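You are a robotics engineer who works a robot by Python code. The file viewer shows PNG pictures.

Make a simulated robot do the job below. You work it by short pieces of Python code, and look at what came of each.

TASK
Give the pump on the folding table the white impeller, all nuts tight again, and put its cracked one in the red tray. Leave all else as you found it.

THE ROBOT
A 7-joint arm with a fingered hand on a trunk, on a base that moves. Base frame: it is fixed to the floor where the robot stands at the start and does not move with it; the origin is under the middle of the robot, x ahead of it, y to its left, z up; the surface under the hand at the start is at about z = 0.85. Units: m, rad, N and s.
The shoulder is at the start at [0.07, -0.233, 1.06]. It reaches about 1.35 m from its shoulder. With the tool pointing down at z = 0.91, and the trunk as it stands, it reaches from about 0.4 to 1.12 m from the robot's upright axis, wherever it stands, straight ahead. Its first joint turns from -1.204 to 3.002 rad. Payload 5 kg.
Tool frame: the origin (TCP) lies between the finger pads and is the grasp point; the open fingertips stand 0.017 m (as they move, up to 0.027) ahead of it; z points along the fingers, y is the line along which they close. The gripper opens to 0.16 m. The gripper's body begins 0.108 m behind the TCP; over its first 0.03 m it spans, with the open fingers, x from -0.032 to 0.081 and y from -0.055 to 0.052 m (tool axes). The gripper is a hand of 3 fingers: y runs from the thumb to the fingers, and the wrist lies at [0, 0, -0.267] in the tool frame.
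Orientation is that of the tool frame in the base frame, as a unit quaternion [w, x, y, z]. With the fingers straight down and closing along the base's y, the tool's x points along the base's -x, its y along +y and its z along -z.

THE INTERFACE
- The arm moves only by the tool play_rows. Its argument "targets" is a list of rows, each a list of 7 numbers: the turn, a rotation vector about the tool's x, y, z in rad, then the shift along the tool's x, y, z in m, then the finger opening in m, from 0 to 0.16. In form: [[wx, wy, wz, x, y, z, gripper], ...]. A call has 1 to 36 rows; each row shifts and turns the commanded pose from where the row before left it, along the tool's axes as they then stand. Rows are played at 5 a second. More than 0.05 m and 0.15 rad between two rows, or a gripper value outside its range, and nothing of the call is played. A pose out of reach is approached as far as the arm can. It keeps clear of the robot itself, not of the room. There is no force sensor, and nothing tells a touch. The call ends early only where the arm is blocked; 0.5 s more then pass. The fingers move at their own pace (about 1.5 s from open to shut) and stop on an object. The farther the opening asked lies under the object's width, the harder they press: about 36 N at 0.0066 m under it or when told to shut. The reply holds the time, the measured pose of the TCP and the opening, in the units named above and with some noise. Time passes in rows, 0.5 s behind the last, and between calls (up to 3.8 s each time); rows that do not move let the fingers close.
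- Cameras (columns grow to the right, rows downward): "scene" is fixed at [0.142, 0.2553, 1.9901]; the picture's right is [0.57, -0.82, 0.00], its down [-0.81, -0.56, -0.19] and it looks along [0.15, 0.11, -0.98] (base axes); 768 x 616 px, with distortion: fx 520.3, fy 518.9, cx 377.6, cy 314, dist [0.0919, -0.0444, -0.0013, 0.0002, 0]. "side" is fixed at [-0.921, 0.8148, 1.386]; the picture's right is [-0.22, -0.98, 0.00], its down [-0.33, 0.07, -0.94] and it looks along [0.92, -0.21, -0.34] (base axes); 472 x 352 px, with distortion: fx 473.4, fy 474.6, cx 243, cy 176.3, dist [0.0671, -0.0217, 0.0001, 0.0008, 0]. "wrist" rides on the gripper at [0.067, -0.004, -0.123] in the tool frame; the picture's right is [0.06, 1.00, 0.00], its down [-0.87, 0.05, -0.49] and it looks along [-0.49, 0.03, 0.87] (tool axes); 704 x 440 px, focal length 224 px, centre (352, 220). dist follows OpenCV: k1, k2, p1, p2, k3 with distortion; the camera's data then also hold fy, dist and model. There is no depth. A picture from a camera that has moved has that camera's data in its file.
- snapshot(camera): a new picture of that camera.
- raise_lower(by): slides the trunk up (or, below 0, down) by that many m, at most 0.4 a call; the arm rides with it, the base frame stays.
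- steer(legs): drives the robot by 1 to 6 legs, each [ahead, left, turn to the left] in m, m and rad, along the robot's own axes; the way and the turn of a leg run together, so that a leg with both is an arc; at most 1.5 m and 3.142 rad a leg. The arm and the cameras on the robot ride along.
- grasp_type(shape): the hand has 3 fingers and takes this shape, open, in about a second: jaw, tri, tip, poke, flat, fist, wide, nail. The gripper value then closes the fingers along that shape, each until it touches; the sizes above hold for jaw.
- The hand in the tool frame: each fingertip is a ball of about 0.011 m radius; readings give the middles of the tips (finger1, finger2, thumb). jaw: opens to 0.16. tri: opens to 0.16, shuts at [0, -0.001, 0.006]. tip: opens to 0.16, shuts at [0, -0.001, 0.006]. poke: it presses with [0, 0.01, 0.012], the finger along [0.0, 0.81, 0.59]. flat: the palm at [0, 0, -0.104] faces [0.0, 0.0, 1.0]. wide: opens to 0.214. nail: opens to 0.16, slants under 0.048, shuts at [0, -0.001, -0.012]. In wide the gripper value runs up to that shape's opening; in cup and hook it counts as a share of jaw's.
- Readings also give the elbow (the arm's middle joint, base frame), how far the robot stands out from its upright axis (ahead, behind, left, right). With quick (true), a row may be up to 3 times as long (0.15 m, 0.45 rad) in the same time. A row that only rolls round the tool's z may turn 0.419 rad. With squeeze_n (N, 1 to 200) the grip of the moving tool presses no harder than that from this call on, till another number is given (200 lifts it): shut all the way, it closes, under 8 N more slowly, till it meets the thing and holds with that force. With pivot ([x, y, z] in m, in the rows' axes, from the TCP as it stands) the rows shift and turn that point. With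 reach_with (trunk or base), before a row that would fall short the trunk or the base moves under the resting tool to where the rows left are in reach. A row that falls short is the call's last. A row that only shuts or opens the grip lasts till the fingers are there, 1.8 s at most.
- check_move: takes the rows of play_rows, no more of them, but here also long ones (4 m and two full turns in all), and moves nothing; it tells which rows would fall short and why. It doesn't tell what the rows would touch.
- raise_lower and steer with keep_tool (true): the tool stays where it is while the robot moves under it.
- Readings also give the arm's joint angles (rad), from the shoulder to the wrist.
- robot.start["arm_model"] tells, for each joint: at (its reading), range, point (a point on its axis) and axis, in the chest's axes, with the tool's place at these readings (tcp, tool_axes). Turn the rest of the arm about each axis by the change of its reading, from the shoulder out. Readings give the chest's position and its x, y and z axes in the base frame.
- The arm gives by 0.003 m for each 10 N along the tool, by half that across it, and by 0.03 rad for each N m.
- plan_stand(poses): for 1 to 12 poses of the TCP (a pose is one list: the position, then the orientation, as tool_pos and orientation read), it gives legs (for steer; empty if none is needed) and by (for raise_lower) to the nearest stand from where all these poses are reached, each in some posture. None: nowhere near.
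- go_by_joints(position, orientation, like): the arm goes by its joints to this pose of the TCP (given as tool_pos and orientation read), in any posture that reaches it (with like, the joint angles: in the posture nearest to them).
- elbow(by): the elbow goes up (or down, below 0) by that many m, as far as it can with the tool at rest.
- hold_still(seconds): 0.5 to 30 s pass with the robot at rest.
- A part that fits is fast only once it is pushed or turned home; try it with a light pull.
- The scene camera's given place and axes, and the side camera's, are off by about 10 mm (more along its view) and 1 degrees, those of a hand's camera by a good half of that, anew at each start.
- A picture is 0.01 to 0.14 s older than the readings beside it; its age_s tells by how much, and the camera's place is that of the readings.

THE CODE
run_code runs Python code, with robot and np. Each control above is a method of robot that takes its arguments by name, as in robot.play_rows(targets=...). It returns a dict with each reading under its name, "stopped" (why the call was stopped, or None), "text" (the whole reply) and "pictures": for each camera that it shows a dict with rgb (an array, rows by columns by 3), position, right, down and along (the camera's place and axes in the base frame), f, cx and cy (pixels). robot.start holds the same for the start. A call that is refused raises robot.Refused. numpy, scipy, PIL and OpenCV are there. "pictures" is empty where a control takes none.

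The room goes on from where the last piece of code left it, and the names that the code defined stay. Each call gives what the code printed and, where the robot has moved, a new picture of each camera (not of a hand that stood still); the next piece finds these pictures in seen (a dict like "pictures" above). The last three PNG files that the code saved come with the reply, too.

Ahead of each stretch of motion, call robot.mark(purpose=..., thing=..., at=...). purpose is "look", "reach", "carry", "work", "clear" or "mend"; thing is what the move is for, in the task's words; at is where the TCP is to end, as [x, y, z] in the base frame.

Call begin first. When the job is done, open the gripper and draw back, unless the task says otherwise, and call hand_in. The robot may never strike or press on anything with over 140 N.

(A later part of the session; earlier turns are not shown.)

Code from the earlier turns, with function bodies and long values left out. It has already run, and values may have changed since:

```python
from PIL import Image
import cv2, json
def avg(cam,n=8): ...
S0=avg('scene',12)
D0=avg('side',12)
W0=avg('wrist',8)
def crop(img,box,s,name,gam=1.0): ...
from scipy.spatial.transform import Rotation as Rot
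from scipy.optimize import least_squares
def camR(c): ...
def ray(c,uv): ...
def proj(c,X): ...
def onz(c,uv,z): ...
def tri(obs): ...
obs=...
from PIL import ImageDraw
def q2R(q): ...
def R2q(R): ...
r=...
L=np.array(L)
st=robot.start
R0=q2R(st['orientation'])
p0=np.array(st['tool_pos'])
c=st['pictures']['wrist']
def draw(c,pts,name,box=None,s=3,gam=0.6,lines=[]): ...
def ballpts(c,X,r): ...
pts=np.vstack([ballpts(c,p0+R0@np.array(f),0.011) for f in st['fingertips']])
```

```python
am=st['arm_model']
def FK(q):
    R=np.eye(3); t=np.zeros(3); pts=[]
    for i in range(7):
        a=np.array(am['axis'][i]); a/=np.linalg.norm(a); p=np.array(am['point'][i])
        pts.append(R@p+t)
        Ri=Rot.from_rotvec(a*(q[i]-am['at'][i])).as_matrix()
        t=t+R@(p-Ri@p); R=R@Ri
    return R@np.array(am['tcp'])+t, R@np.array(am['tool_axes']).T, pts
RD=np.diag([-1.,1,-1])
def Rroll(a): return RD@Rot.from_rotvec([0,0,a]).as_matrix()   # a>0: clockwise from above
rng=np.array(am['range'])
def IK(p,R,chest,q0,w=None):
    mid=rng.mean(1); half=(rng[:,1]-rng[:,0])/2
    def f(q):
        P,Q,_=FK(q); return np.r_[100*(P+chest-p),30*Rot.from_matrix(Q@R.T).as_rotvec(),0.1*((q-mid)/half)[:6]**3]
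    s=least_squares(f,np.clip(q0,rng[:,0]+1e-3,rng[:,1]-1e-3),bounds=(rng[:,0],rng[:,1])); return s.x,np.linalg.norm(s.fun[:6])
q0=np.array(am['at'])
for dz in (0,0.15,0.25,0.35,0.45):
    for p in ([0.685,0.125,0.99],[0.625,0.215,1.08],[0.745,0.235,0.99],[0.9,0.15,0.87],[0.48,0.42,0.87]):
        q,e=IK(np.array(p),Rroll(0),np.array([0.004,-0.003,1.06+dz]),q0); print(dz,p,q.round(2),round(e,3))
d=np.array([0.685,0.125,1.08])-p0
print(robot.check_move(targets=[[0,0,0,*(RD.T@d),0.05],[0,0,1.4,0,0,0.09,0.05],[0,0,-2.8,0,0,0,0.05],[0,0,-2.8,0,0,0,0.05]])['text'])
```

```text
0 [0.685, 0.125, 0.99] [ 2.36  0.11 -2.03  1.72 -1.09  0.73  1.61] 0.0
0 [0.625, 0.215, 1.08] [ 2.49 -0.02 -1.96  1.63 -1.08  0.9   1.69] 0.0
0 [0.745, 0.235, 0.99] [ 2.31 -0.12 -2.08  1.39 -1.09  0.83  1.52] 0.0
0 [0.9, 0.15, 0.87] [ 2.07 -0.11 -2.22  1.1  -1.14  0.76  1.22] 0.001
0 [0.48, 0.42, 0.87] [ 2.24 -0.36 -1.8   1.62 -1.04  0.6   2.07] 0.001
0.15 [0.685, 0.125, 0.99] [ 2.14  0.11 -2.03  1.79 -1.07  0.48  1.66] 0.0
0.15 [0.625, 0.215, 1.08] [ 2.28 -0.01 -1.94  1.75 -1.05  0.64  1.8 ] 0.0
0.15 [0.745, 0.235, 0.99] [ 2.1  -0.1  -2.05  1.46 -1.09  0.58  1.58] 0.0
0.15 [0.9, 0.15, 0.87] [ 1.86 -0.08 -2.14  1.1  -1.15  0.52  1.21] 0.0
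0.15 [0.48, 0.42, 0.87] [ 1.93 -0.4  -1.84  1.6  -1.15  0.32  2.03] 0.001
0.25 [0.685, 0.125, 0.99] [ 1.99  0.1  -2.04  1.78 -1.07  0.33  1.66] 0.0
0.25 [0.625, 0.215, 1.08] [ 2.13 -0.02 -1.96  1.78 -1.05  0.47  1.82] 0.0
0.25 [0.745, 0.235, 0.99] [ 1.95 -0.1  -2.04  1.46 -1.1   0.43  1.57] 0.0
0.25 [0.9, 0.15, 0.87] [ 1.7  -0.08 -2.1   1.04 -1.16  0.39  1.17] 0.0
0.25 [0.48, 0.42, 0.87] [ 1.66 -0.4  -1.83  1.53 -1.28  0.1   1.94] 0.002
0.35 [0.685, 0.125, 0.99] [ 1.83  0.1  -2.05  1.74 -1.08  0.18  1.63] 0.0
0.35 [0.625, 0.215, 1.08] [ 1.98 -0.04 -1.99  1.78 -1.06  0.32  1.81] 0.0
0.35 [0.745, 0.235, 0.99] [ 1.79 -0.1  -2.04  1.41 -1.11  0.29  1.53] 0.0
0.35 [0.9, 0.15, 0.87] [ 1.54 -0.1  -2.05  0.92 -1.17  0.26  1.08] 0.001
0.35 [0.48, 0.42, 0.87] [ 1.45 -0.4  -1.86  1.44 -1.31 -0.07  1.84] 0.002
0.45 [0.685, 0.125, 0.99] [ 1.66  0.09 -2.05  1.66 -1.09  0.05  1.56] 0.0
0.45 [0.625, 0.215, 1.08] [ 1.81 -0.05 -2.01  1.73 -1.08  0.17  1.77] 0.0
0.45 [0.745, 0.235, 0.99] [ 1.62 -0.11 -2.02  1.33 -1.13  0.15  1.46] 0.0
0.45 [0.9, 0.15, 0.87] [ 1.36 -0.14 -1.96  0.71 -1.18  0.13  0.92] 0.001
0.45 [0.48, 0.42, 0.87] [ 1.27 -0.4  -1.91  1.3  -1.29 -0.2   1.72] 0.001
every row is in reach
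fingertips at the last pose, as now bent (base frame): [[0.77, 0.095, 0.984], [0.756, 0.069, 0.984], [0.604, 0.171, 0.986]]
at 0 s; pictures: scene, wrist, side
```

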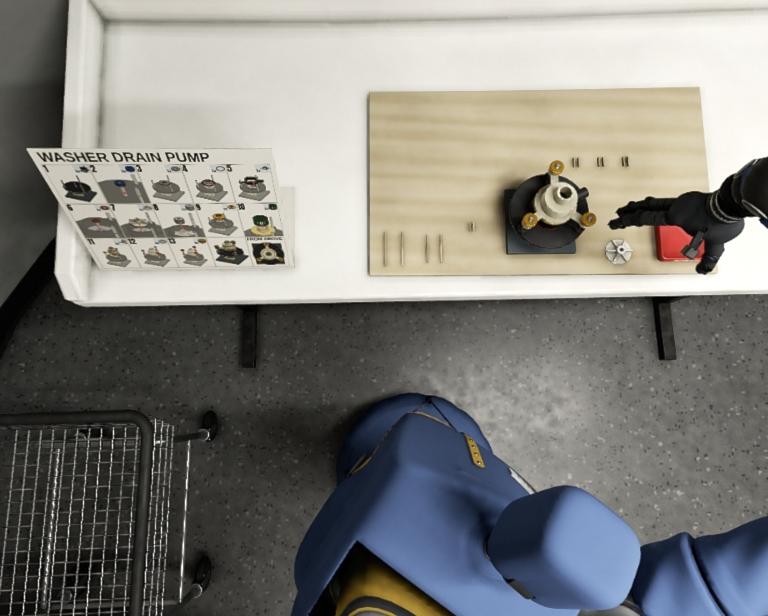

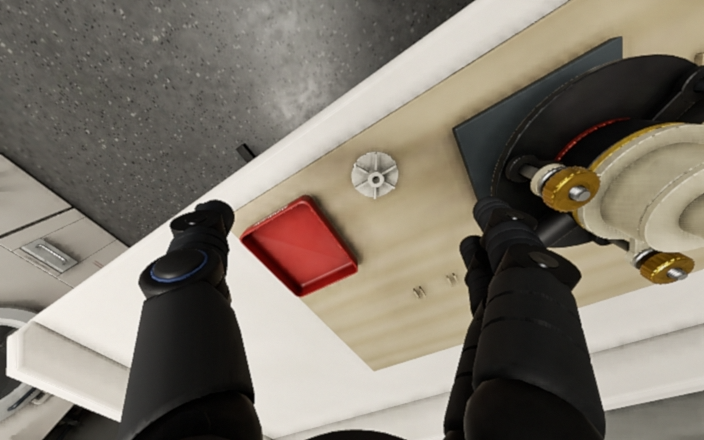

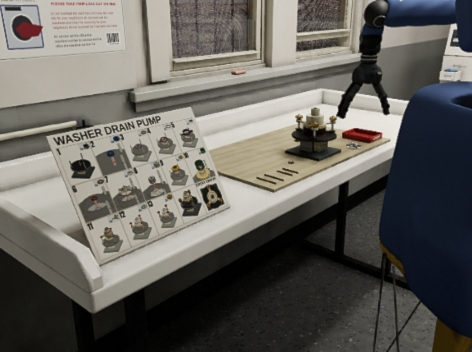

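```python
import time
CAM_T=np.array([0.067,-0.004,-0.123])
class G: pass
g=G(); g.p=p0.copy(); g.R=RD.copy(); g.roll=0.0; g.grip=0.16; g.views=[]; g.log=[]
def info(r):
    print('t',r['t'],'pos',r['tool_pos'],'cmd',g.p.round(4),'roll',round(g.roll,3),'dR',Rot.from_matrix(q2R(r['orientation'])@g.R.T).as_rotvec().round(3),'w',r['gripper_width'],'stop',r['stopped'])
    print('  tips',r['fingertips'],'q',r['joint angles'])
def seg(p1,roll1,grip1,step=0.03,rstep=0.14,n=None,gripmode='now',ease=False):
    # rows from the commanded pose to (p1, roll1); updates the commanded pose
    p1=np.array(p1,float); d=p1-g.p; da=roll1-g.roll
    if n is None: n=max(1,int(np.ceil(max(np.linalg.norm(d)/step,abs(da)/rstep)-1e-9)))
    rows=[]; pa=g.p.copy(); ra=g.roll; g0=g.grip
    for i in range(1,n+1):
        s=i/n
        pn=pa+d*s; rn=ra+da*s
        sh=Rroll(g.roll).T@(pn-g.p)
        gr=grip1 if gripmode=='now' else g0+(grip1-g0)*s
        rows.append([0,0,rn-g.roll,*sh,gr]); g.p=pn; g.roll=rn
    g.R=Rroll(g.roll); g.grip=grip1
    return [[float(x) for x in r] for r in rows]
def play(rows,show=True,**kw):
    for i in range(0,len(rows),36):
        r=robot.play_rows(targets=rows[i:i+36],**kw); g.last=r; g.log.append({k:v for k,v in r.items() if k!='pictures'})
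        if show: info(r)
        if r['stopped']: print('STOPPED',r['text']); break
    return r
def view(name,n=3):
    c=avg('wrist',n); c.pop('stack'); c['name']=name; c['read']=g.log[-1] if g.log else None; V[name]=c; return c
V={}; W0['name']='w0'; W0['read']={k:v for k,v in st.items() if k!='pictures'}; V['w0']=W0
print(robot.check_move(targets=[[0,0,1.0,0.1,0,0,0.16]])['text'])
robot.mark(purpose='reach',thing='nearest nut of the pump',at=[0.685,0.125,0.99])
r=robot.grasp_type(shape='tri'); print(r['text'])
r=play(seg([0.69,0.01,1.05],0.15,0.06)+seg([0.688,0.06,1.07],0.4,0.06))
print(r['text']); print(r['pictures'].keys())
view('w1')
```

```text
every row is in reach
fingertips at the last pose, as now bent (base frame): [[0.66, 0.035, 0.993], [0.676, 0.01, 0.993], [0.515, -0.076, 0.995]]
t: 0.9
tool_pos: [0.6934, -0.0274, 0.9986]
orientation: [-0.001, 0.001, 1.0, 0.001]
gripper_width: 0.1597
shape: tri
fingertips: [[0.0147, 0.09, 0.0066], [-0.0152, 0.0908, 0.0067], [-0.0007, -0.0922, 0.0054]]
joint angles: [2.203, 0.4, -1.799, 1.817, -1.461, 0.565, 1.381]
elbow: [0.5063, -0.417, 1.365]
trunk travel left (down, up): [-0.45, 0.49]
robot x, y, heading: [0.0028, -0.0007, 0.005]
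stands out: [0.753, 0.28, 0.28, 0.503]
chest position: [0.0043, -0.003, 1.0598]
chest axes: [[1.0, 0.0, -0.0044], [0.0, 1.0, 0.0027], [0.0044, -0.0027, 1.0]]
t 3.2 pos [0.6867, 0.0611, 1.0692] cmd [0.688 0.06  1.07 ] roll 0.4 dR [0.004 0.001 0.001] w 0.0589 stop None
  tips [[0.0157, 0.0393, 0.006], [-0.015, 0.0395, 0.0066], [-0.0001, -0.0423, 0.005]] q [2.423, 0.209, -1.976, 1.705, -1.258, 0.792, 1.848]
t: 3.2
tool_pos: [0.6867, 0.0611, 1.0692]
orientation: [-0.001, 0.198, 0.98, 0.002]
gripper_width: 0.0589
shape: tri
fingertips: [[0.0157, 0.0393, 0.006], [-0.015, 0.0395, 0.0066], [-0.0001, -0.0423, 0.005]]
joint angles: [2.423, 0.209, -1.976, 1.705, -1.258, 0.792, 1.848]
elbow: [0.4476, -0.3172, 1.4705]
joints allow a turn about the tool's z of: [1.222, -5.236]
trunk travel left (down, up): [-0.45, 0.49]
robot x, y, heading: [0.0028, -0.0007, 0.005]
stands out: [0.745, 0.28, 0.28, 0.401]
chest position: [0.0045, -0.0015, 1.0594]
chest axes: [[1.0, 0.0, -0.0041], [0.0, 1.0, 0.0019], [0.0041, -0.0019, 1.0]]
dict_keys([])
at 3 s; pictures: scene, wrist, side
```

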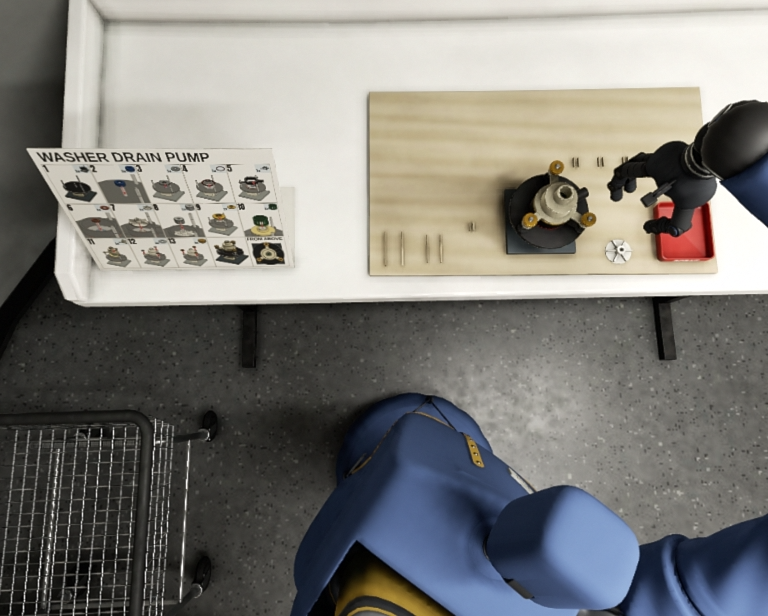

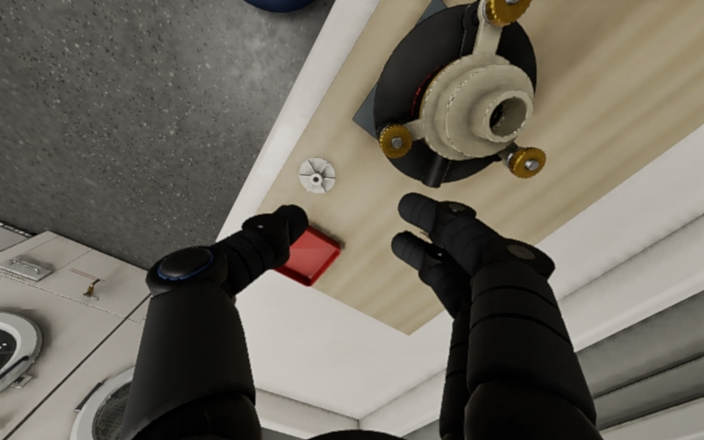

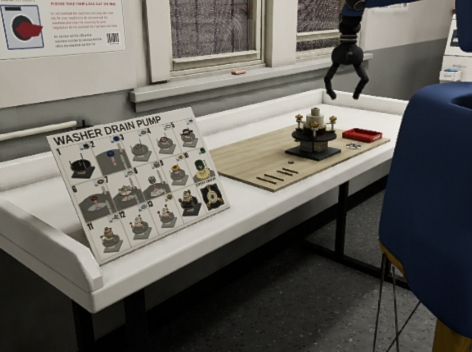

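```python
D1=avg('side',6); S1=avg('scene',6)
crop(D1['rgb'],(285,20,385,170),8,'a.png',0.7)
crop(V['w1']['rgb'],(130,0,600,440),3,'b.png',0.5)
```

```text
at 3 s; pictures: a.png, b.png
```

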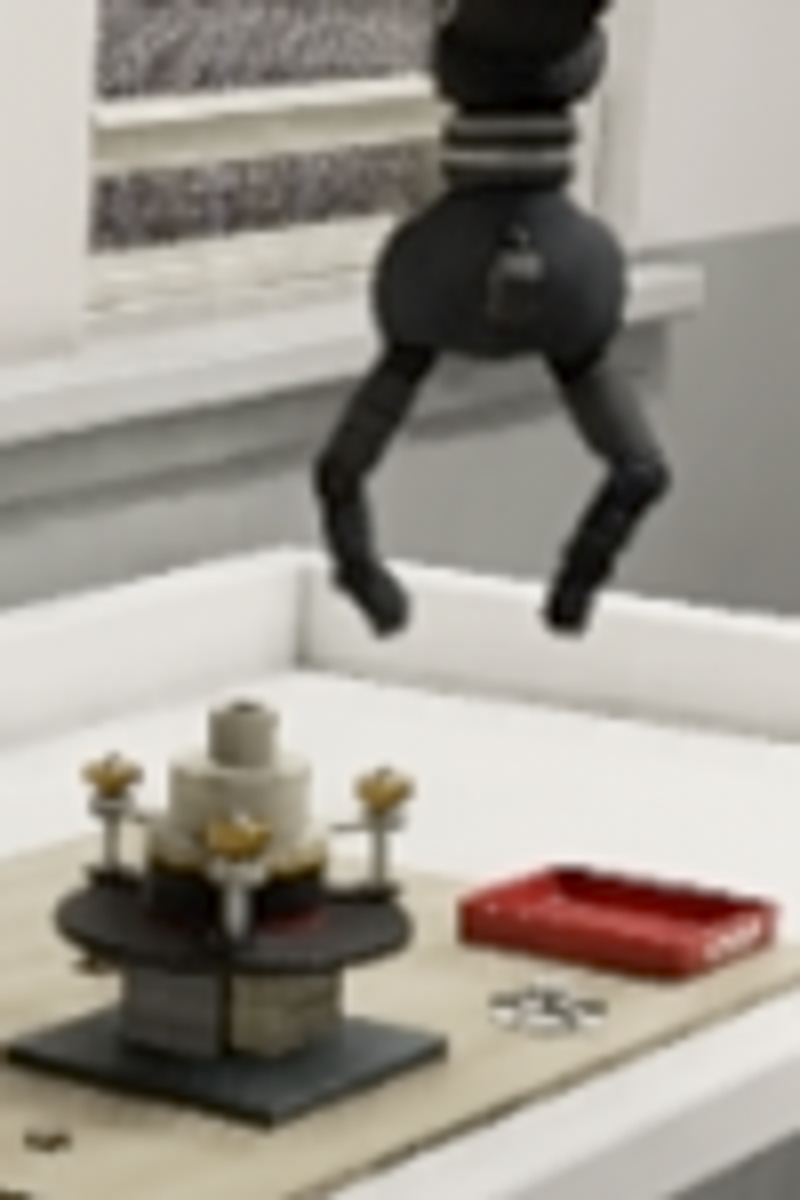

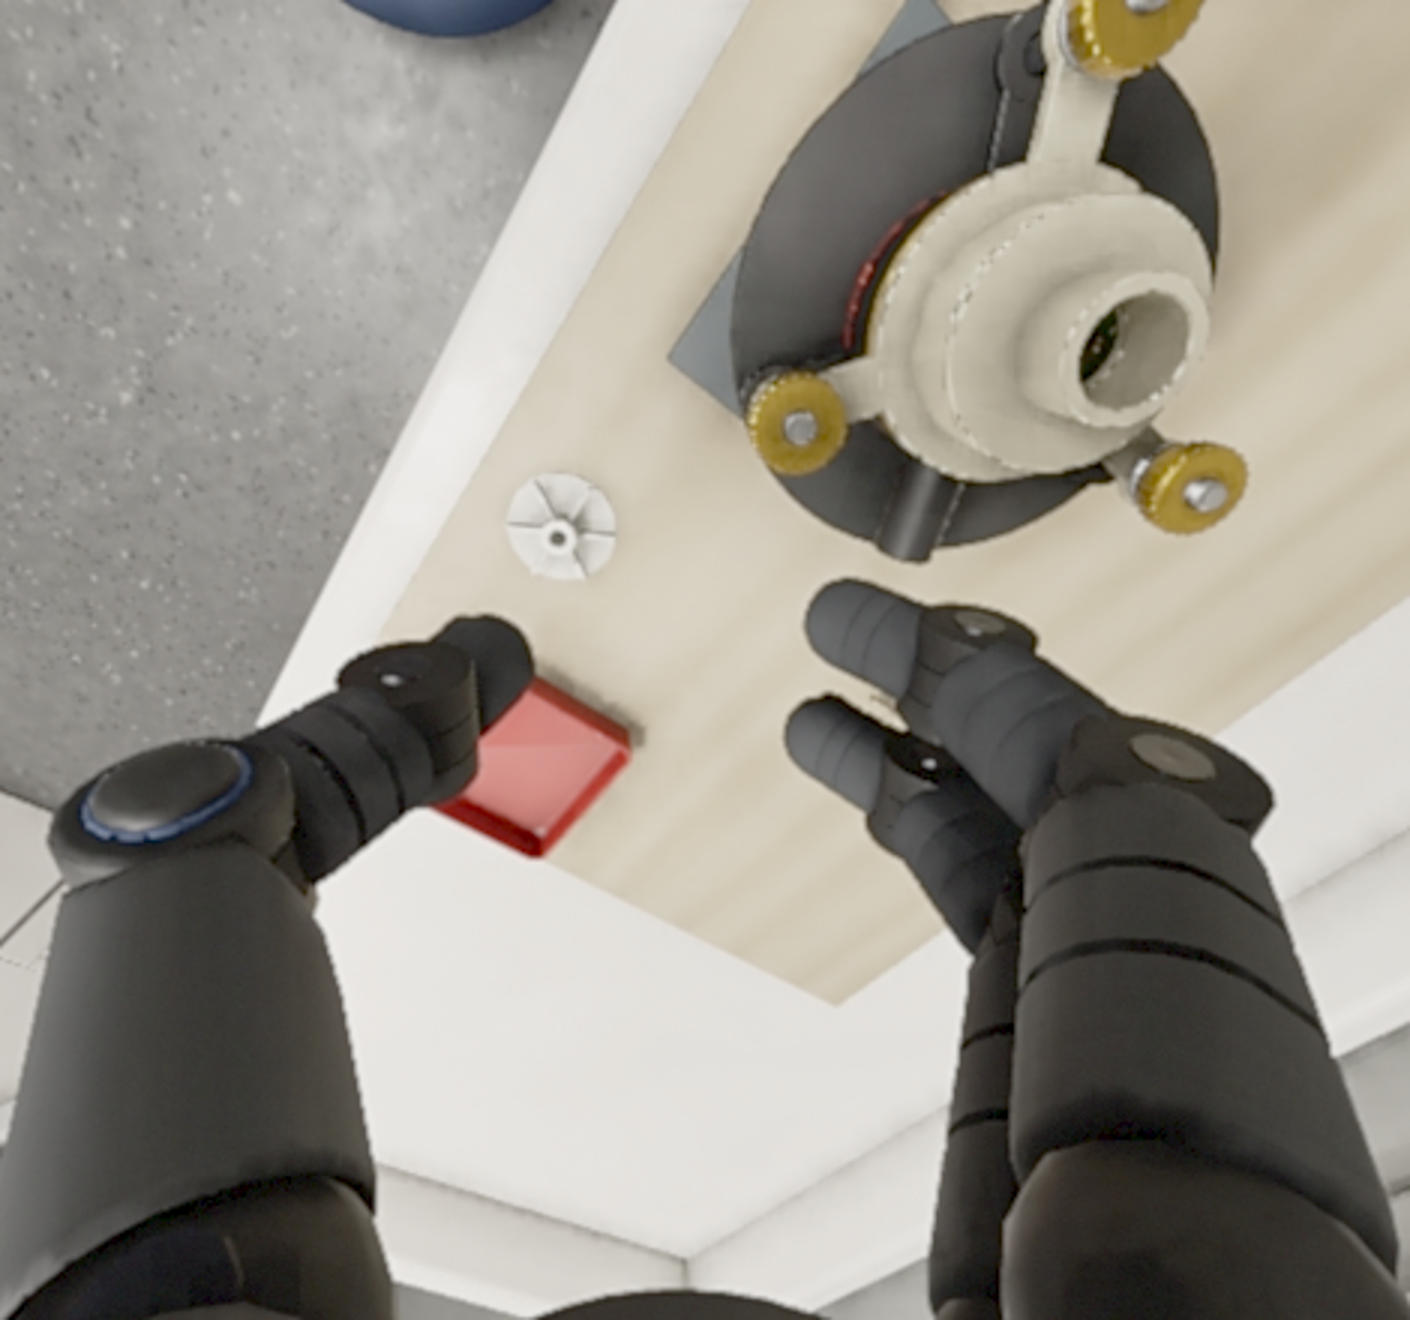

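```python
r=play(seg([0.685,0.122,1.068],-0.25,0.05)); view('w2')
r=play(seg([0.685,0.122,1.035],-0.9,0.04,rstep=0.13)); view('w3')
D3=avg('side',6); S3=avg('scene',6)
crop(V['w2']['rgb'],(200,0,600,300),3.5,'a.png',0.6)
crop(V['w3']['rgb'],(200,0,600,300),3.5,'b.png',0.6)
crop(D3['rgb'],(275,30,375,170),7,'c.png',0.7)
```

```text
t 4.7 pos [0.686, 0.1238, 1.069] cmd [0.685 0.122 1.068] roll -0.25 dR [-0.002 -0.    -0.001] w 0.0502 stop None
  tips [[0.0156, 0.0353, 0.0059], [-0.0144, 0.0348, 0.0063], [-0.0005, -0.0358, 0.004]] q [2.466, 0.091, -2.033, 1.648, -1.14, 0.855, 1.285]
t 6.2 pos [0.6835, 0.1236, 1.0376] cmd [0.685 0.122 1.035] roll -0.9 dR [0.007 0.003 0.007] w 0.0404 stop None
  tips [[0.0151, 0.0307, 0.0068], [-0.0149, 0.0293, 0.006], [-0.0002, -0.0325, 0.0044]] q [2.494, 0.075, -2.126, 1.702, -0.967, 0.853, 0.724]
at 6 s; pictures: scene, wrist, side, a.png, b.png, c.png
```

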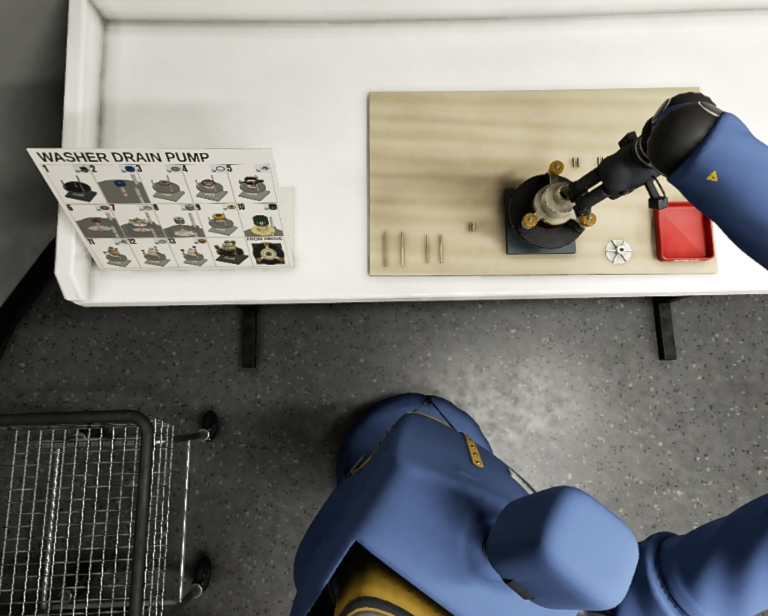

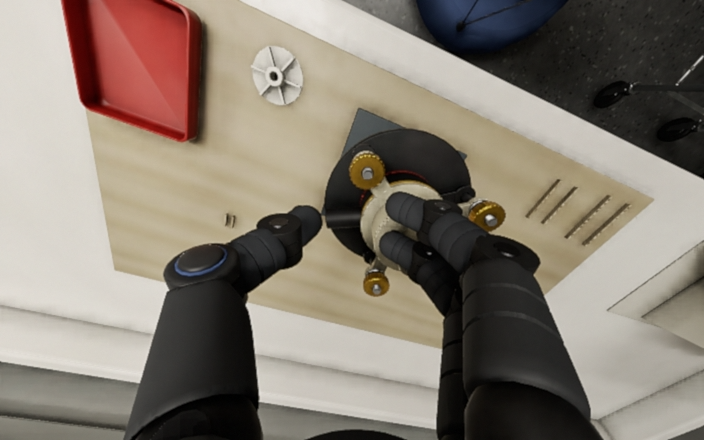

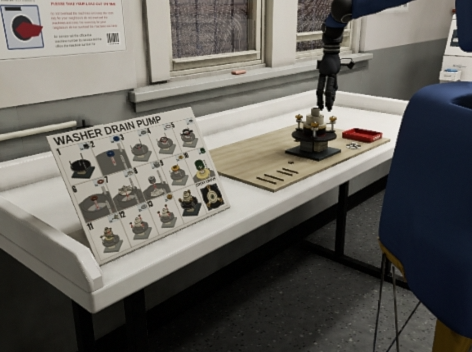

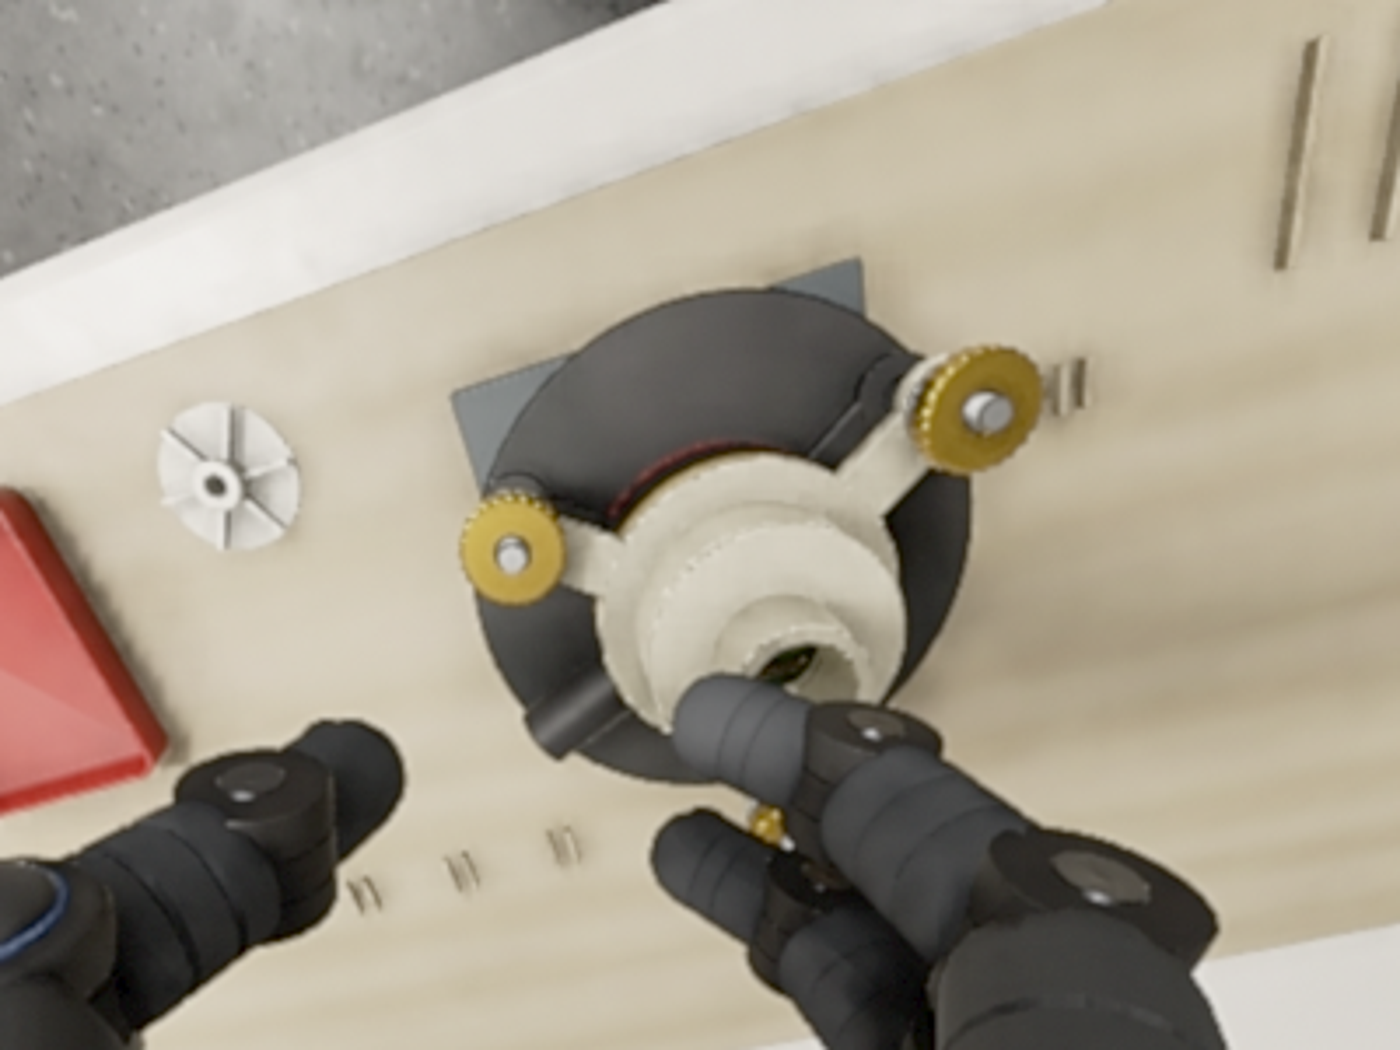

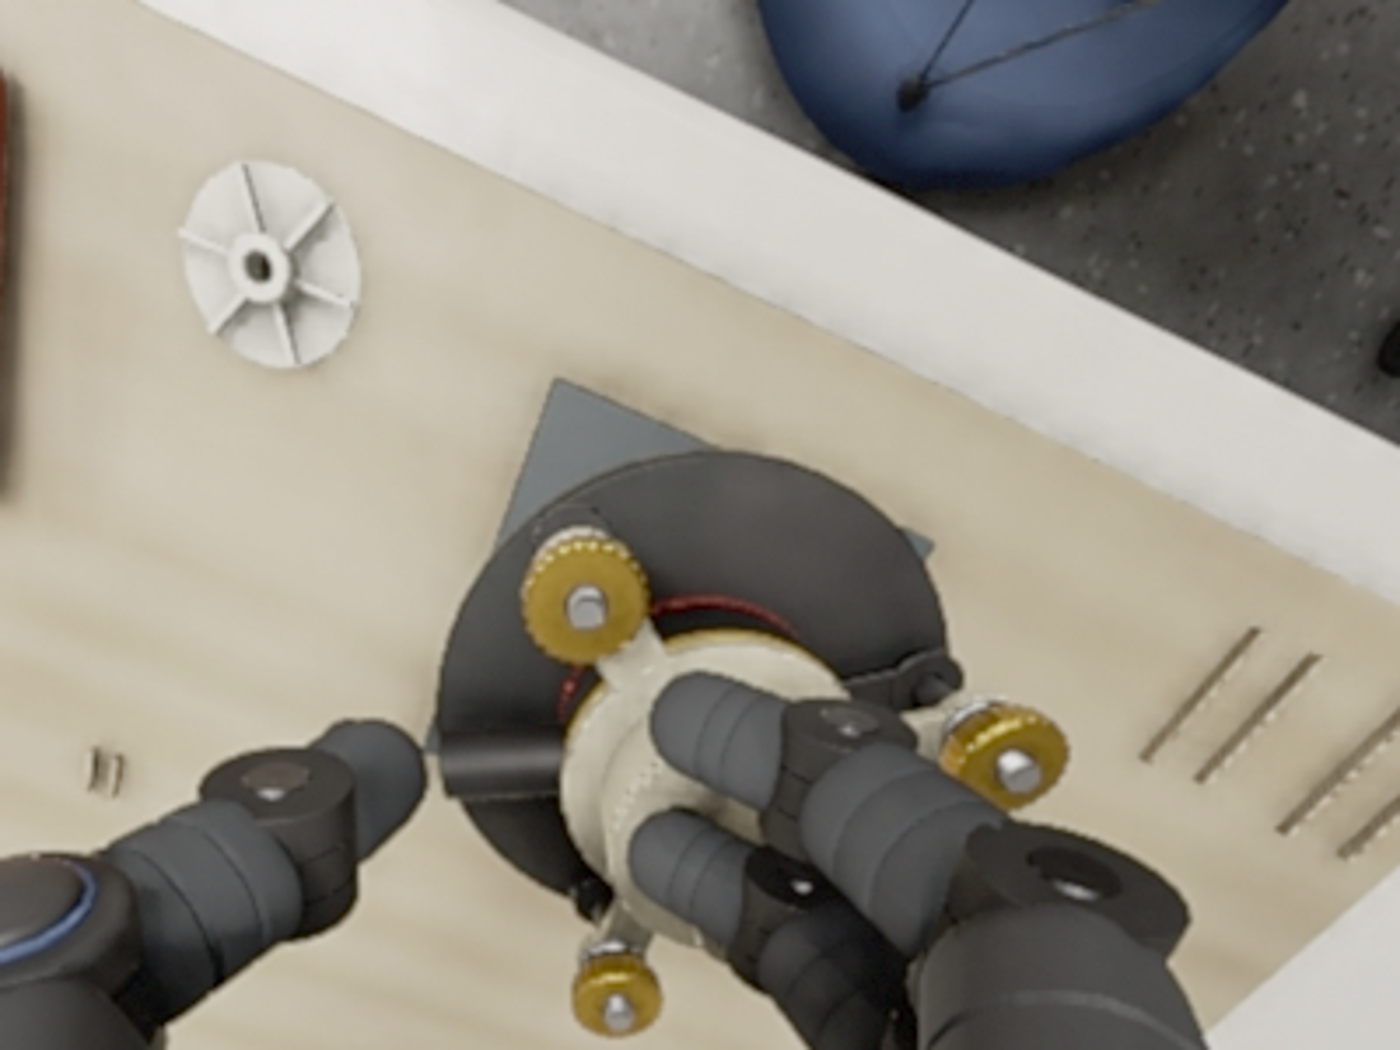

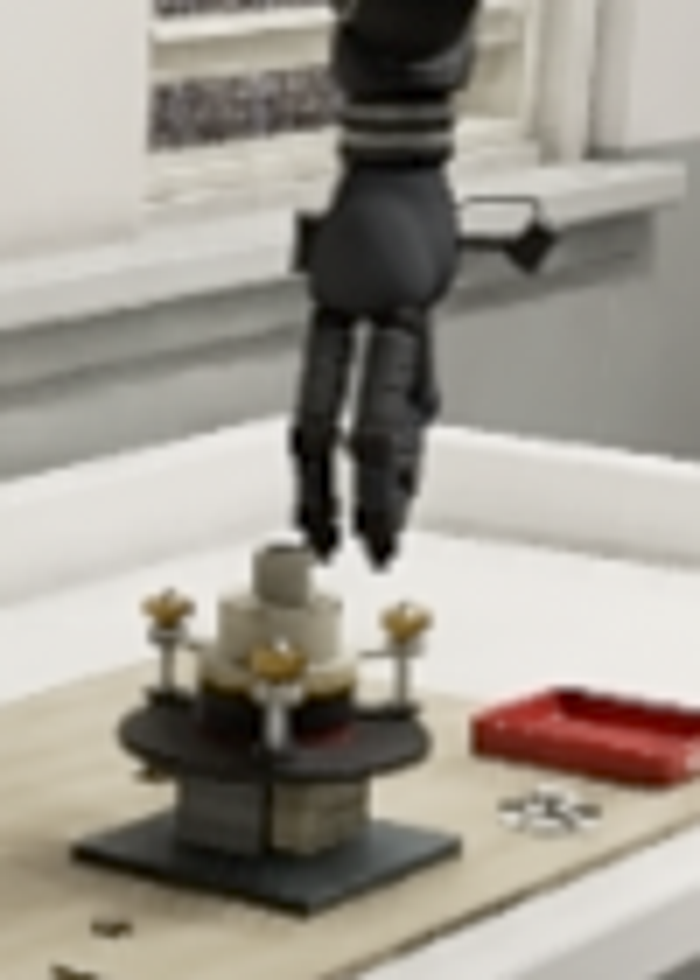

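```python
# nominal mount from readings
Ts=[];Rs=[]
for k,c in V.items():
    rd=c['read']; R=q2R(rd['orientation']); Ts.append(R.T@(c['position']-rd['tool_pos'])); Rs.append(R.T@camR(c)); print(k,Ts[-1],Rot.from_matrix(Rs[-1]).as_rotvec(),c['age_s'],c['f'])
MT=np.mean(Ts,0); MR=Rot.from_matrix(Rs).mean().as_matrix(); print(MT)
def toolpose(c):
    R=camR(c)@MR.T; return np.array(c['position'])-R@MT,R
for k,c in V.items(): print(k,toolpose(c)[0],c['read']['tool_pos'])
def patches(items,name,half=12,s=10,gam=0.7,cols=6):
    # items: (cam,uv,label,[overlay pts])
    W=2*half*s; rows=(len(items)+cols-1)//cols; out=Image.new('RGB',(W*min(cols,len(items)),W*rows))
    for i,it in enumerate(items):
        c,uv,lab=it[:3]
        M=np.array([[1/s,0,uv[0]-half-0.5+0.5/s],[0,1/s,uv[1]-half-0.5+0.5/s]])
        im=cv2.warpAffine(c['rgb'],M,(W,W),flags=cv2.INTER_CUBIC|cv2.WARP_INVERSE_MAP)
        im=Image.fromarray((255*(im/255.)**gam).astype(np.uint8)); d=ImageDraw.Draw(im)
        if len(it)>3:
            for p in it[3]:
                x=(p[0]-uv[0]+half)*s;y=(p[1]-uv[1]+half)*s; d.rectangle([x-0.7,y-0.7,x+0.7,y+0.7],fill=(0,255,0))
        else:
            d.line([W/2-5,W/2,W/2+5,W/2],fill=(255,0,0)); d.line([W/2,W/2-5,W/2,W/2+5],fill=(255,0,0))
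        d.text((2,2),lab,fill=(255,0,255)); out.paste(im,((i%cols)*W,(i//cols)*W))
    out.save(name)
OB={'C':{'w0':(584.5,195),'w1':(396.3,143),'w2':(346.6,159.4),'w3':(367.7,174.6)},
'B':{'w2':(483.7,117.4),'w3':(491.7,220.3)},
'A':{'w0':(682.5,276.25),'w1':(533.3,165.3),'w3':(377.1,290.3)},
'imp':{'w0':(376,179.6),'w1':(316,179.3),'w2':(261.7,138.9),'w3':(273.7,76)},
'bnr':{'w0':(454,129),'w1':(352.7,118.7),'w2':(329.1,113.4),'w3':(359.4,108.3)},
'bnl':{'w0':(622,37),'w2':(446,74),'w3':(466.9,155.7)},
'bfr':{'w0':(374,370.5),'w1':(408.7,335),'w3':(115,270)},
}
patches([(V[v],uv,k+' '+v) for k,o in OB.items() for v,uv in o.items()],'a.png')
```

```text
w0 [ 0.0655 -0.0039 -0.1228] [-0.4131 -0.3881  1.4704] 0.035 224.5
w1 [ 0.0656 -0.0041 -0.1227] [-0.4105 -0.388   1.4725] 0.037 224.5
w2 [ 0.0674 -0.004  -0.1222] [-0.4119 -0.3872  1.4722] 0.044 224.5
w3 [ 0.0662 -0.0044 -0.1221] [-0.4134 -0.3857  1.472 ] 0.018 224.5
[ 0.0662 -0.0041 -0.1224]
w0 [ 0.6937 -0.027   0.9993] [0.6929, -0.0272, 0.9989]
w1 [0.6871 0.0607 1.0694] [0.6867, 0.0611, 1.0692]
w2 [0.6848 0.1236 1.0687] [0.686, 0.1238, 1.069]
w3 [0.6836 0.1235 1.0372] [0.6835, 0.1236, 1.0376]
at 6 s; pictures: a.png
```

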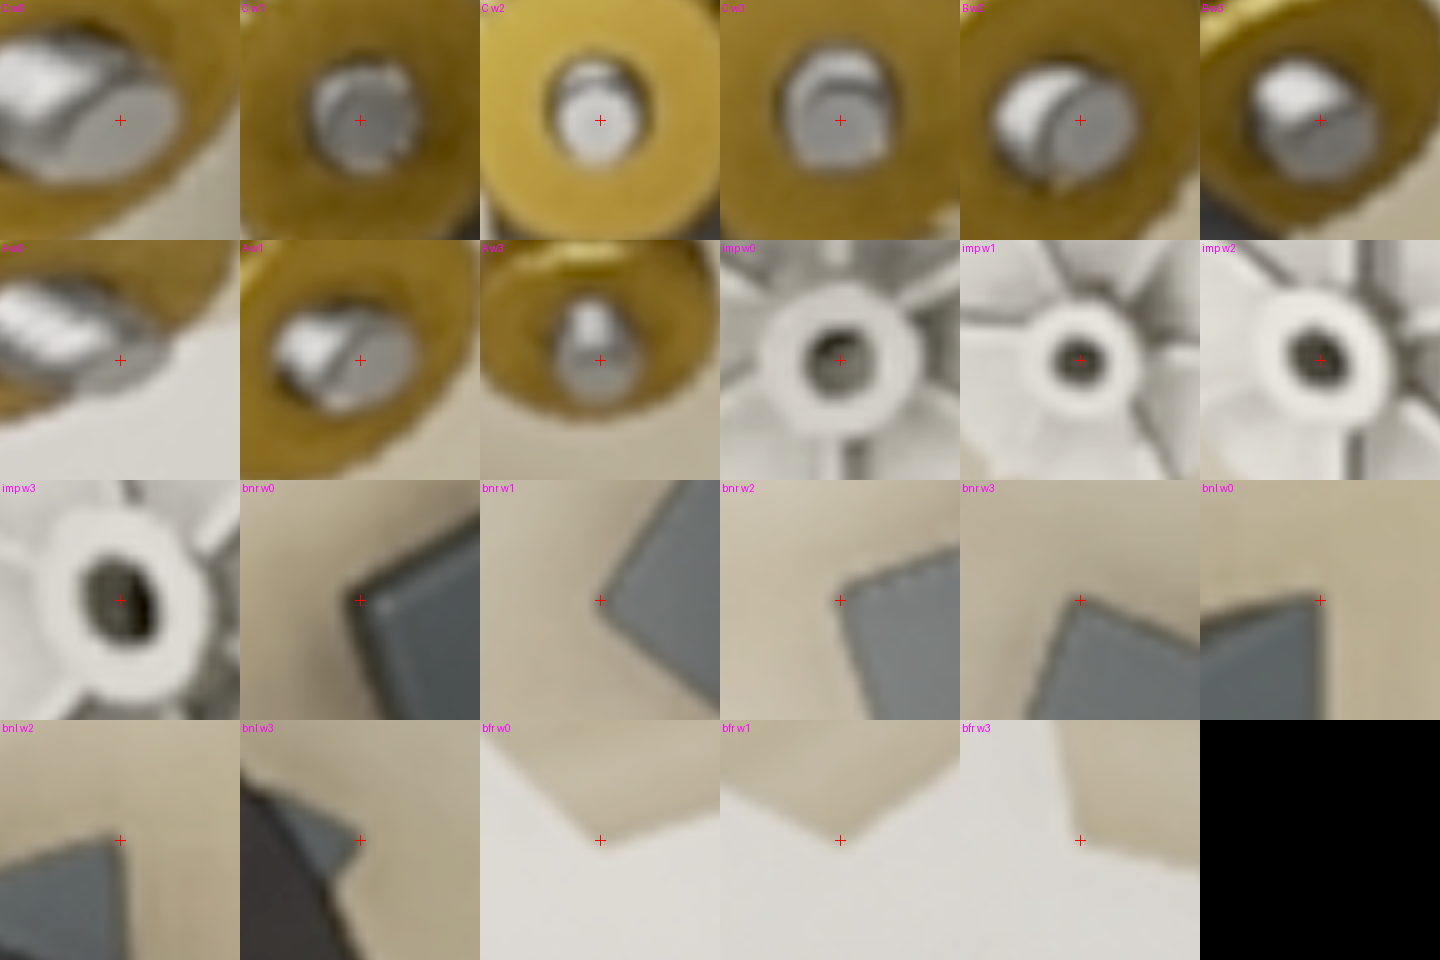

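```python
OB={'C':{'w0':(584.4,195.9),'w1':(396.8,143.2),'w2':(346.4,159.7),'w3':(367.6,175.2)},
'B':{'w2':(484.9,118.1),'w3':(492.2,222.6)},
'A':{'w0':(682.7,276.9),'w1':(534.7,165.6),'w3':(376.9,291.9)},
'imp':{'w0':(376,179.8),'w1':(316,179.4),'w2':(261.6,138.8),'w3':(273.6,76.1)},
'bnr':{'w0':(455,129),'w1':(352.4,118.7),'w2':(328.7,112.3),'w3':(358.7,107.3)},
'bnl':{'w0':(622.3,38),'w2':(446,73.1),'w3':(467.3,155.2)},
'bfr':{'w0':(374.2,371.6),'w1':(408.9,336),'w3':(114.8,270.3)},
}
def corr(c,x):
    R=camR(c); d=dict(c); d['position']=np.array(c['position'])+R@x[:3]; R2=R@Rot.from_rotvec(x[3:6]).as_matrix()
    d['right'],d['down'],d['along']=R2.T
    if len(x)>6: d['f']=c['f']*(1+x[6])
    return d
def BA(OB,usef=False):
    keys=list(OB); X0=np.array([tri([(V[v],uv) for v,uv in OB[k].items()])[0] for k in keys])
    def f(z):
        x=z[:7].copy(); X=z[7:].reshape(-1,3); res=[]
        if not usef: x[6]=0
        C={v:corr(c,x) for v,c in V.items()}
        for k,Xk in zip(keys,X):
            for v,uv in OB[k].items(): res+=list((proj(C[v],Xk)[0]-uv)/0.35)
        return np.r_[res,z[:3]/0.006,z[3:6]/0.012,z[6]/0.01]
    s=least_squares(f,np.r_[np.zeros(7),X0.ravel()],loss='soft_l1',x_scale=0.001)
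    cov=np.linalg.inv(s.jac.T@s.jac); sd=np.sqrt(np.diag(cov))
    print('x',s.x[:7],'sd',sd[:7],'rms',np.sqrt(np.mean((s.fun[:-7]*0.35)**2)))
    for i,k in enumerate(keys): print(k,s.x[7+3*i:10+3*i],sd[7+3*i:10+3*i])
    return s.x[:7],dict(zip(keys,s.x[7:].reshape(-1,3))),s
xc,PT,s=BA(OB); print((s.fun[:-7]*0.35).round(1))
xc2,PT2,s=BA(OB,True)
print('cam in tool',MT+MR@xc[:3])
```

```text
x [ 0.0004 -0.0114 -0.003  -0.      0.0004 -0.0101 -0.    ] sd [0.0005 0.004  0.0068 0.0027 0.0026 0.0019 0.01  ] rms 0.2552909218854969
C [0.6596 0.1101 0.9948] [0.0004 0.0003 0.0078]
B [0.5943 0.2046 0.9931] [0.0004 0.0008 0.0078]
A [0.7165 0.2193 0.9949] [0.0005 0.0005 0.0079]
imp [0.6995 0.001  0.875 ] [0.0005 0.0004 0.0079]
bnr [0.6408 0.0767 0.8689] [0.0003 0.0004 0.0079]
bnl [0.5574 0.1973 0.8719] [0.0006 0.0007 0.0079]
bfr [1.1324 0.0525 0.8584] [0.0041 0.0015 0.0083]
[-0.   0.2  0.3 -0.3 -0.2 -0.1 -0.  -0.1  0.   0.3  0.1 -0.3 -0.1  0.3 -0.  -0.3  0.1 -0.   0.   0.1 -0.2 -0.1  0.3  0.1 -0.1 -0.1 -0.1 -0.  -0.3  0.3  0.
 -0.   0.3  0.2 -0.  -1.1 -0.1  0.8 -0.1  0.1  0.1 -0.1  0.1  0.  -0.1 -0.1]
x [ 0.0003 -0.0118 -0.0029  0.0005  0.0006 -0.0099  0.0042] sd [0.0006 0.004  0.0067 0.0028 0.0026 0.0019 0.0055] rms 0.23835765686127292
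C [0.6596 0.1101 0.994 ] [0.0004 0.0003 0.0078]
B [0.5943 0.2047 0.9919] [0.0004 0.0008 0.0078]
A [0.7165 0.2191 0.9939] [0.0005 0.0006 0.0078]
imp [0.6996 0.001  0.8736] [0.0006 0.0004 0.008 ]
bnr [0.641  0.0768 0.8676] [0.0004 0.0004 0.0079]
bnl [0.5577 0.1972 0.8711] [0.0006 0.0008 0.0078]
bfr [1.133  0.0526 0.856 ] [0.0046 0.0015 0.0089]
cam in tool [ 0.0776 -0.0044 -0.1195]
at 6 s; pictures: none, as the robot has not moved
```

```python
from scipy.ndimage import map_coordinates, gaussian_filter
def edges(c,P,N,rad=2.5,gam=0.6,pol=None,chan=None):
    img=(c['rgb']/255.)**gam
    if chan is not None: img=(img@np.array(chan,float))[...,None]
    t=np.arange(-rad-0.5,rad+0.51,0.125); X=P[:,None,:]+t[None,:,None]*N[:,None,:]
    v=np.stack([map_coordinates(img[...,k],[X[...,1]-0.5,X[...,0]-0.5],order=3,mode='nearest') for k in range(img.shape[2])],-1)
    d=v[:,8:]-v[:,:-8]; tt=t[4:-4]
    m=np.linalg.norm(d,axis=2) if pol is None else pol*d.sum(2)
    i=m.argmax(1); ok=(i>0)&(i<len(tt)-1)
    return P+tt[i][:,None]*N, m.max(1)*ok
def ballarc(c,X,r,a0,a1,n=14):
    v=X-c['position']; D=np.linalg.norm(v); v=v/D; a=np.array(c['right'])-v*(v@c['right']); a/=np.linalg.norm(a); b=np.cross(v,a)
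    t=np.radians(np.linspace(a0,a1,n)); P=proj(c,X-v*r*r/D+r*np.sqrt(1-r*r/D/D)*(np.outer(np.cos(t),a)+np.outer(np.sin(t),b)))
    N=P-proj(c,X); return P,N/np.linalg.norm(N,axis=1)[:,None]
it=[]
for v in ['w0','w1','w2','w3']:
    c=corr(V[v],xc); p,R=toolpose(V[v])
    for j,f in enumerate(V[v]['read']['fingertips']):
        X=p+R@np.array(f); it.append((c,proj(c,X)[0],v+str(j),ballarc(c,X,0.011,0,360,50)[0]))
patches(it,'a.png',half=30,s=4,gam=0.5)
```

```text
at 6 s; pictures: a.png
```

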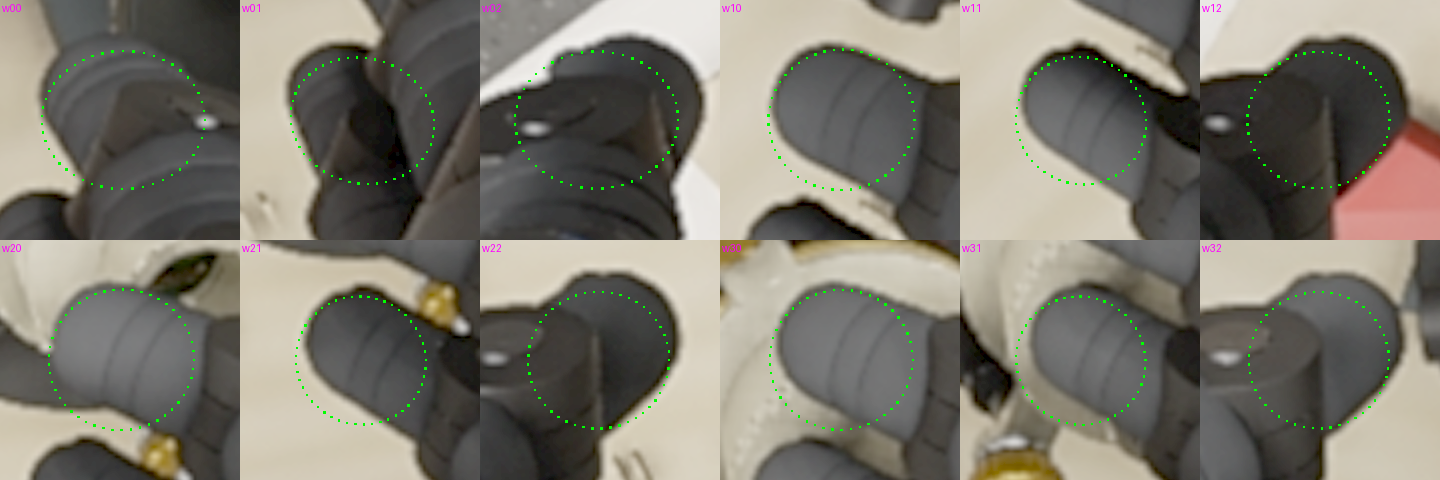

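```python
g.camz=-0.123
def BA(OB,verbose=True):
    keys=list(OB); X0=np.array([tri([(V[v],uv) for v,uv in OB[k].items()])[0] for k in keys])
    used=set(v for o in OB.values() for v in o)
    def f(z):
        x=z[:7].copy(); X=z[7:].reshape(-1,3); res=[]
        C={v:corr(V[v],x) for v in used}
        for k,Xk in zip(keys,X):
            for v,uv in OB[k].items(): res+=list((proj(C[v],Xk)[0]-uv)/0.35)
        return np.r_[res,z[:2]/0.02,((MT+MR@z[:3])[2]-g.camz)/0.0003,z[3:6]/0.012,z[6]/0.002]
    s=least_squares(f,np.r_[np.zeros(7),X0.ravel()],loss='soft_l1',x_scale=0.001)
    cov=np.linalg.inv(s.jac.T@s.jac); sd=np.sqrt(np.diag(cov))
    print('x',s.x[:7],'sd',sd[:7],'rms',np.sqrt(np.mean((s.fun[:-7]*0.35)**2)),'cam',MT+MR@s.x[:3])
    if verbose:
        for i,k in enumerate(keys): print(k,s.x[7+3*i:10+3*i],sd[7+3*i:10+3*i])
    return s.x[:7],dict(zip(keys,s.x[7:].reshape(-1,3))),s
xc,PT,s=BA(OB)
def CV(n): return corr(V[n],xc)
def circ(cx,cy,z,r,a0=0,a1=360,n=48):
    t=np.radians(np.linspace(a0,a1,n)); return np.c_[cx+r*np.cos(t),cy+r*np.sin(t),np.full(n,z)]
def fitcirc(pts,x0,fix={}):
    # pts: list of (cam, uv list); horizontal circle cx,cy,z,r
    free=[i for i in range(4) if i not in fix]
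    def full(y):
        x=np.array(x0,float); x[free]=y
        for k,v in fix.items(): x[k]=v
        return x
    rays=[[ray(c,uv) for uv in U] for c,U in pts]
    O=np.array([o for R in rays for o,v in R]); D=np.array([v for R in rays for o,v in R])
    def f(y):
        x=full(y); X=O+D*((x[2]-O[:,2])/D[:,2])[:,None]; return (np.hypot(X[:,0]-x[0],X[:,1]-x[1])-x[3])*1000
    s=least_squares(f,np.array(x0,float)[free],loss='soft_l1',f_scale=0.25,x_scale=0.001); return full(s.x),np.sqrt(np.mean(s.fun**2))
def z3(v,P): return [(130+a/3,b/3) for a,b in P]
def z35(v,P): return [(200+a/3.5,b/3.5) for a,b in P]
def z4(P): return [(400+a/4,20+b/4) for a,b in P]
# dome top rim
print('dome',fitcirc([(CV('w1'),z3(0,[(955,300),(1000,235),(1060,203),(1120,195),(950,380),(990,445),(1050,472),(1200,250)])),(CV('w2'),z35(0,[(690,562),(750,525),(810,520),(880,550),(905,620),(650,620),(652,690)])),(CV('w0'),z4([(960,800),(1000,735),(1100,640),(1200,590),(990,900)]))],[0.657,0.18,1.0,0.03]))
print('spout',fitcirc([(CV('w1'),z3(0,[(1160,271),(1209,330),(1062,370),(1115,426),(1180,395),(1090,305)])),(CV('w2'),z35(0,[(810,622),(868,680),(750,655),(850,637)]))],[0.657,0.18,1.03,0.014]))
print('disc',fitcirc([(CV('w1'),z3(0,[(732,310),(800,135),(950,25),(1220,210),(820,517),(1000,535)])),(CV('w2'),z35(0,[(750,288),(600,338),(490,490),(480,620),(620,772),(970,510),(935,620)])),(CV('w3'),z35(0,[(720,450),(900,530),(945,640),(560,497),(440,700),(520,862)]))],[0.657,0.18,0.92,0.08]))
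print('flange',fitcirc([(CV('w1'),z3(0,[(880,330),(920,235),(1000,170),(900,440),(960,478)])),(CV('w2'),z35(0,[(700,465),(780,455),(597,620),(620,700),(640,515)])),(CV('w3'),z35(0,[(740,640),(820,668),(563,780),(590,850)]))],[0.657,0.18,0.97,0.04]))
print('nutC',fitcirc([(CV('w1'),z3(0,[(846,420),(800,474),(755,430),(805,377)])),(CV('w2'),z35(0,[(460,552),(565,552),(514,604),(513,501)])),(CV('w3'),z35(0,[(522,603),(650,603),(585,664),(586,545)])),(CV('w0'),z4([(800,650),(700,602),(612,700),(680,768),(770,720)]))],[0.66,0.11,0.985,0.014]))
```

```text
x [ 0.0004 -0.0098 -0.0062 -0.0003  0.0002 -0.0099  0.0006] sd [0.0005 0.0007 0.0005 0.0027 0.0026 0.0019 0.002 ] rms 0.25427375219638887 cam [ 0.0777 -0.0044 -0.123 ]
C [0.6596 0.1101 0.9983] [0.0004 0.0003 0.0005]
B [0.5943 0.2047 0.9964] [0.0004 0.0008 0.0014]
A [0.7166 0.2192 0.9983] [0.0005 0.0005 0.0006]
imp [0.6995 0.0009 0.8784] [0.0005 0.0004 0.0014]
bnr [0.6409 0.0767 0.8723] [0.0003 0.0004 0.0012]
bnl [0.5575 0.1974 0.8752] [0.0006 0.0007 0.0012]
bfr [1.1324 0.0524 0.8619] [0.0042 0.0015 0.003 ]
dome (array([0.6596, 0.1802, 1.0015, 0.0323]), np.float64(1.0145723165462195))
spout (array([0.6572, 0.1739, 1.0396, 0.0146]), np.float64(0.4599778010485728))
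disc (array([0.6593, 0.1794, 0.9321, 0.0806]), np.float64(1.010341309122606))
flange (array([0.6592, 0.1777, 0.9785, 0.0415]), np.float64(0.9809302036824412))
nutC (array([0.6603, 0.1104, 0.9923, 0.0134]), np.float64(0.8066596297860855))
at 6 s; pictures: none, as the robot has not moved
```

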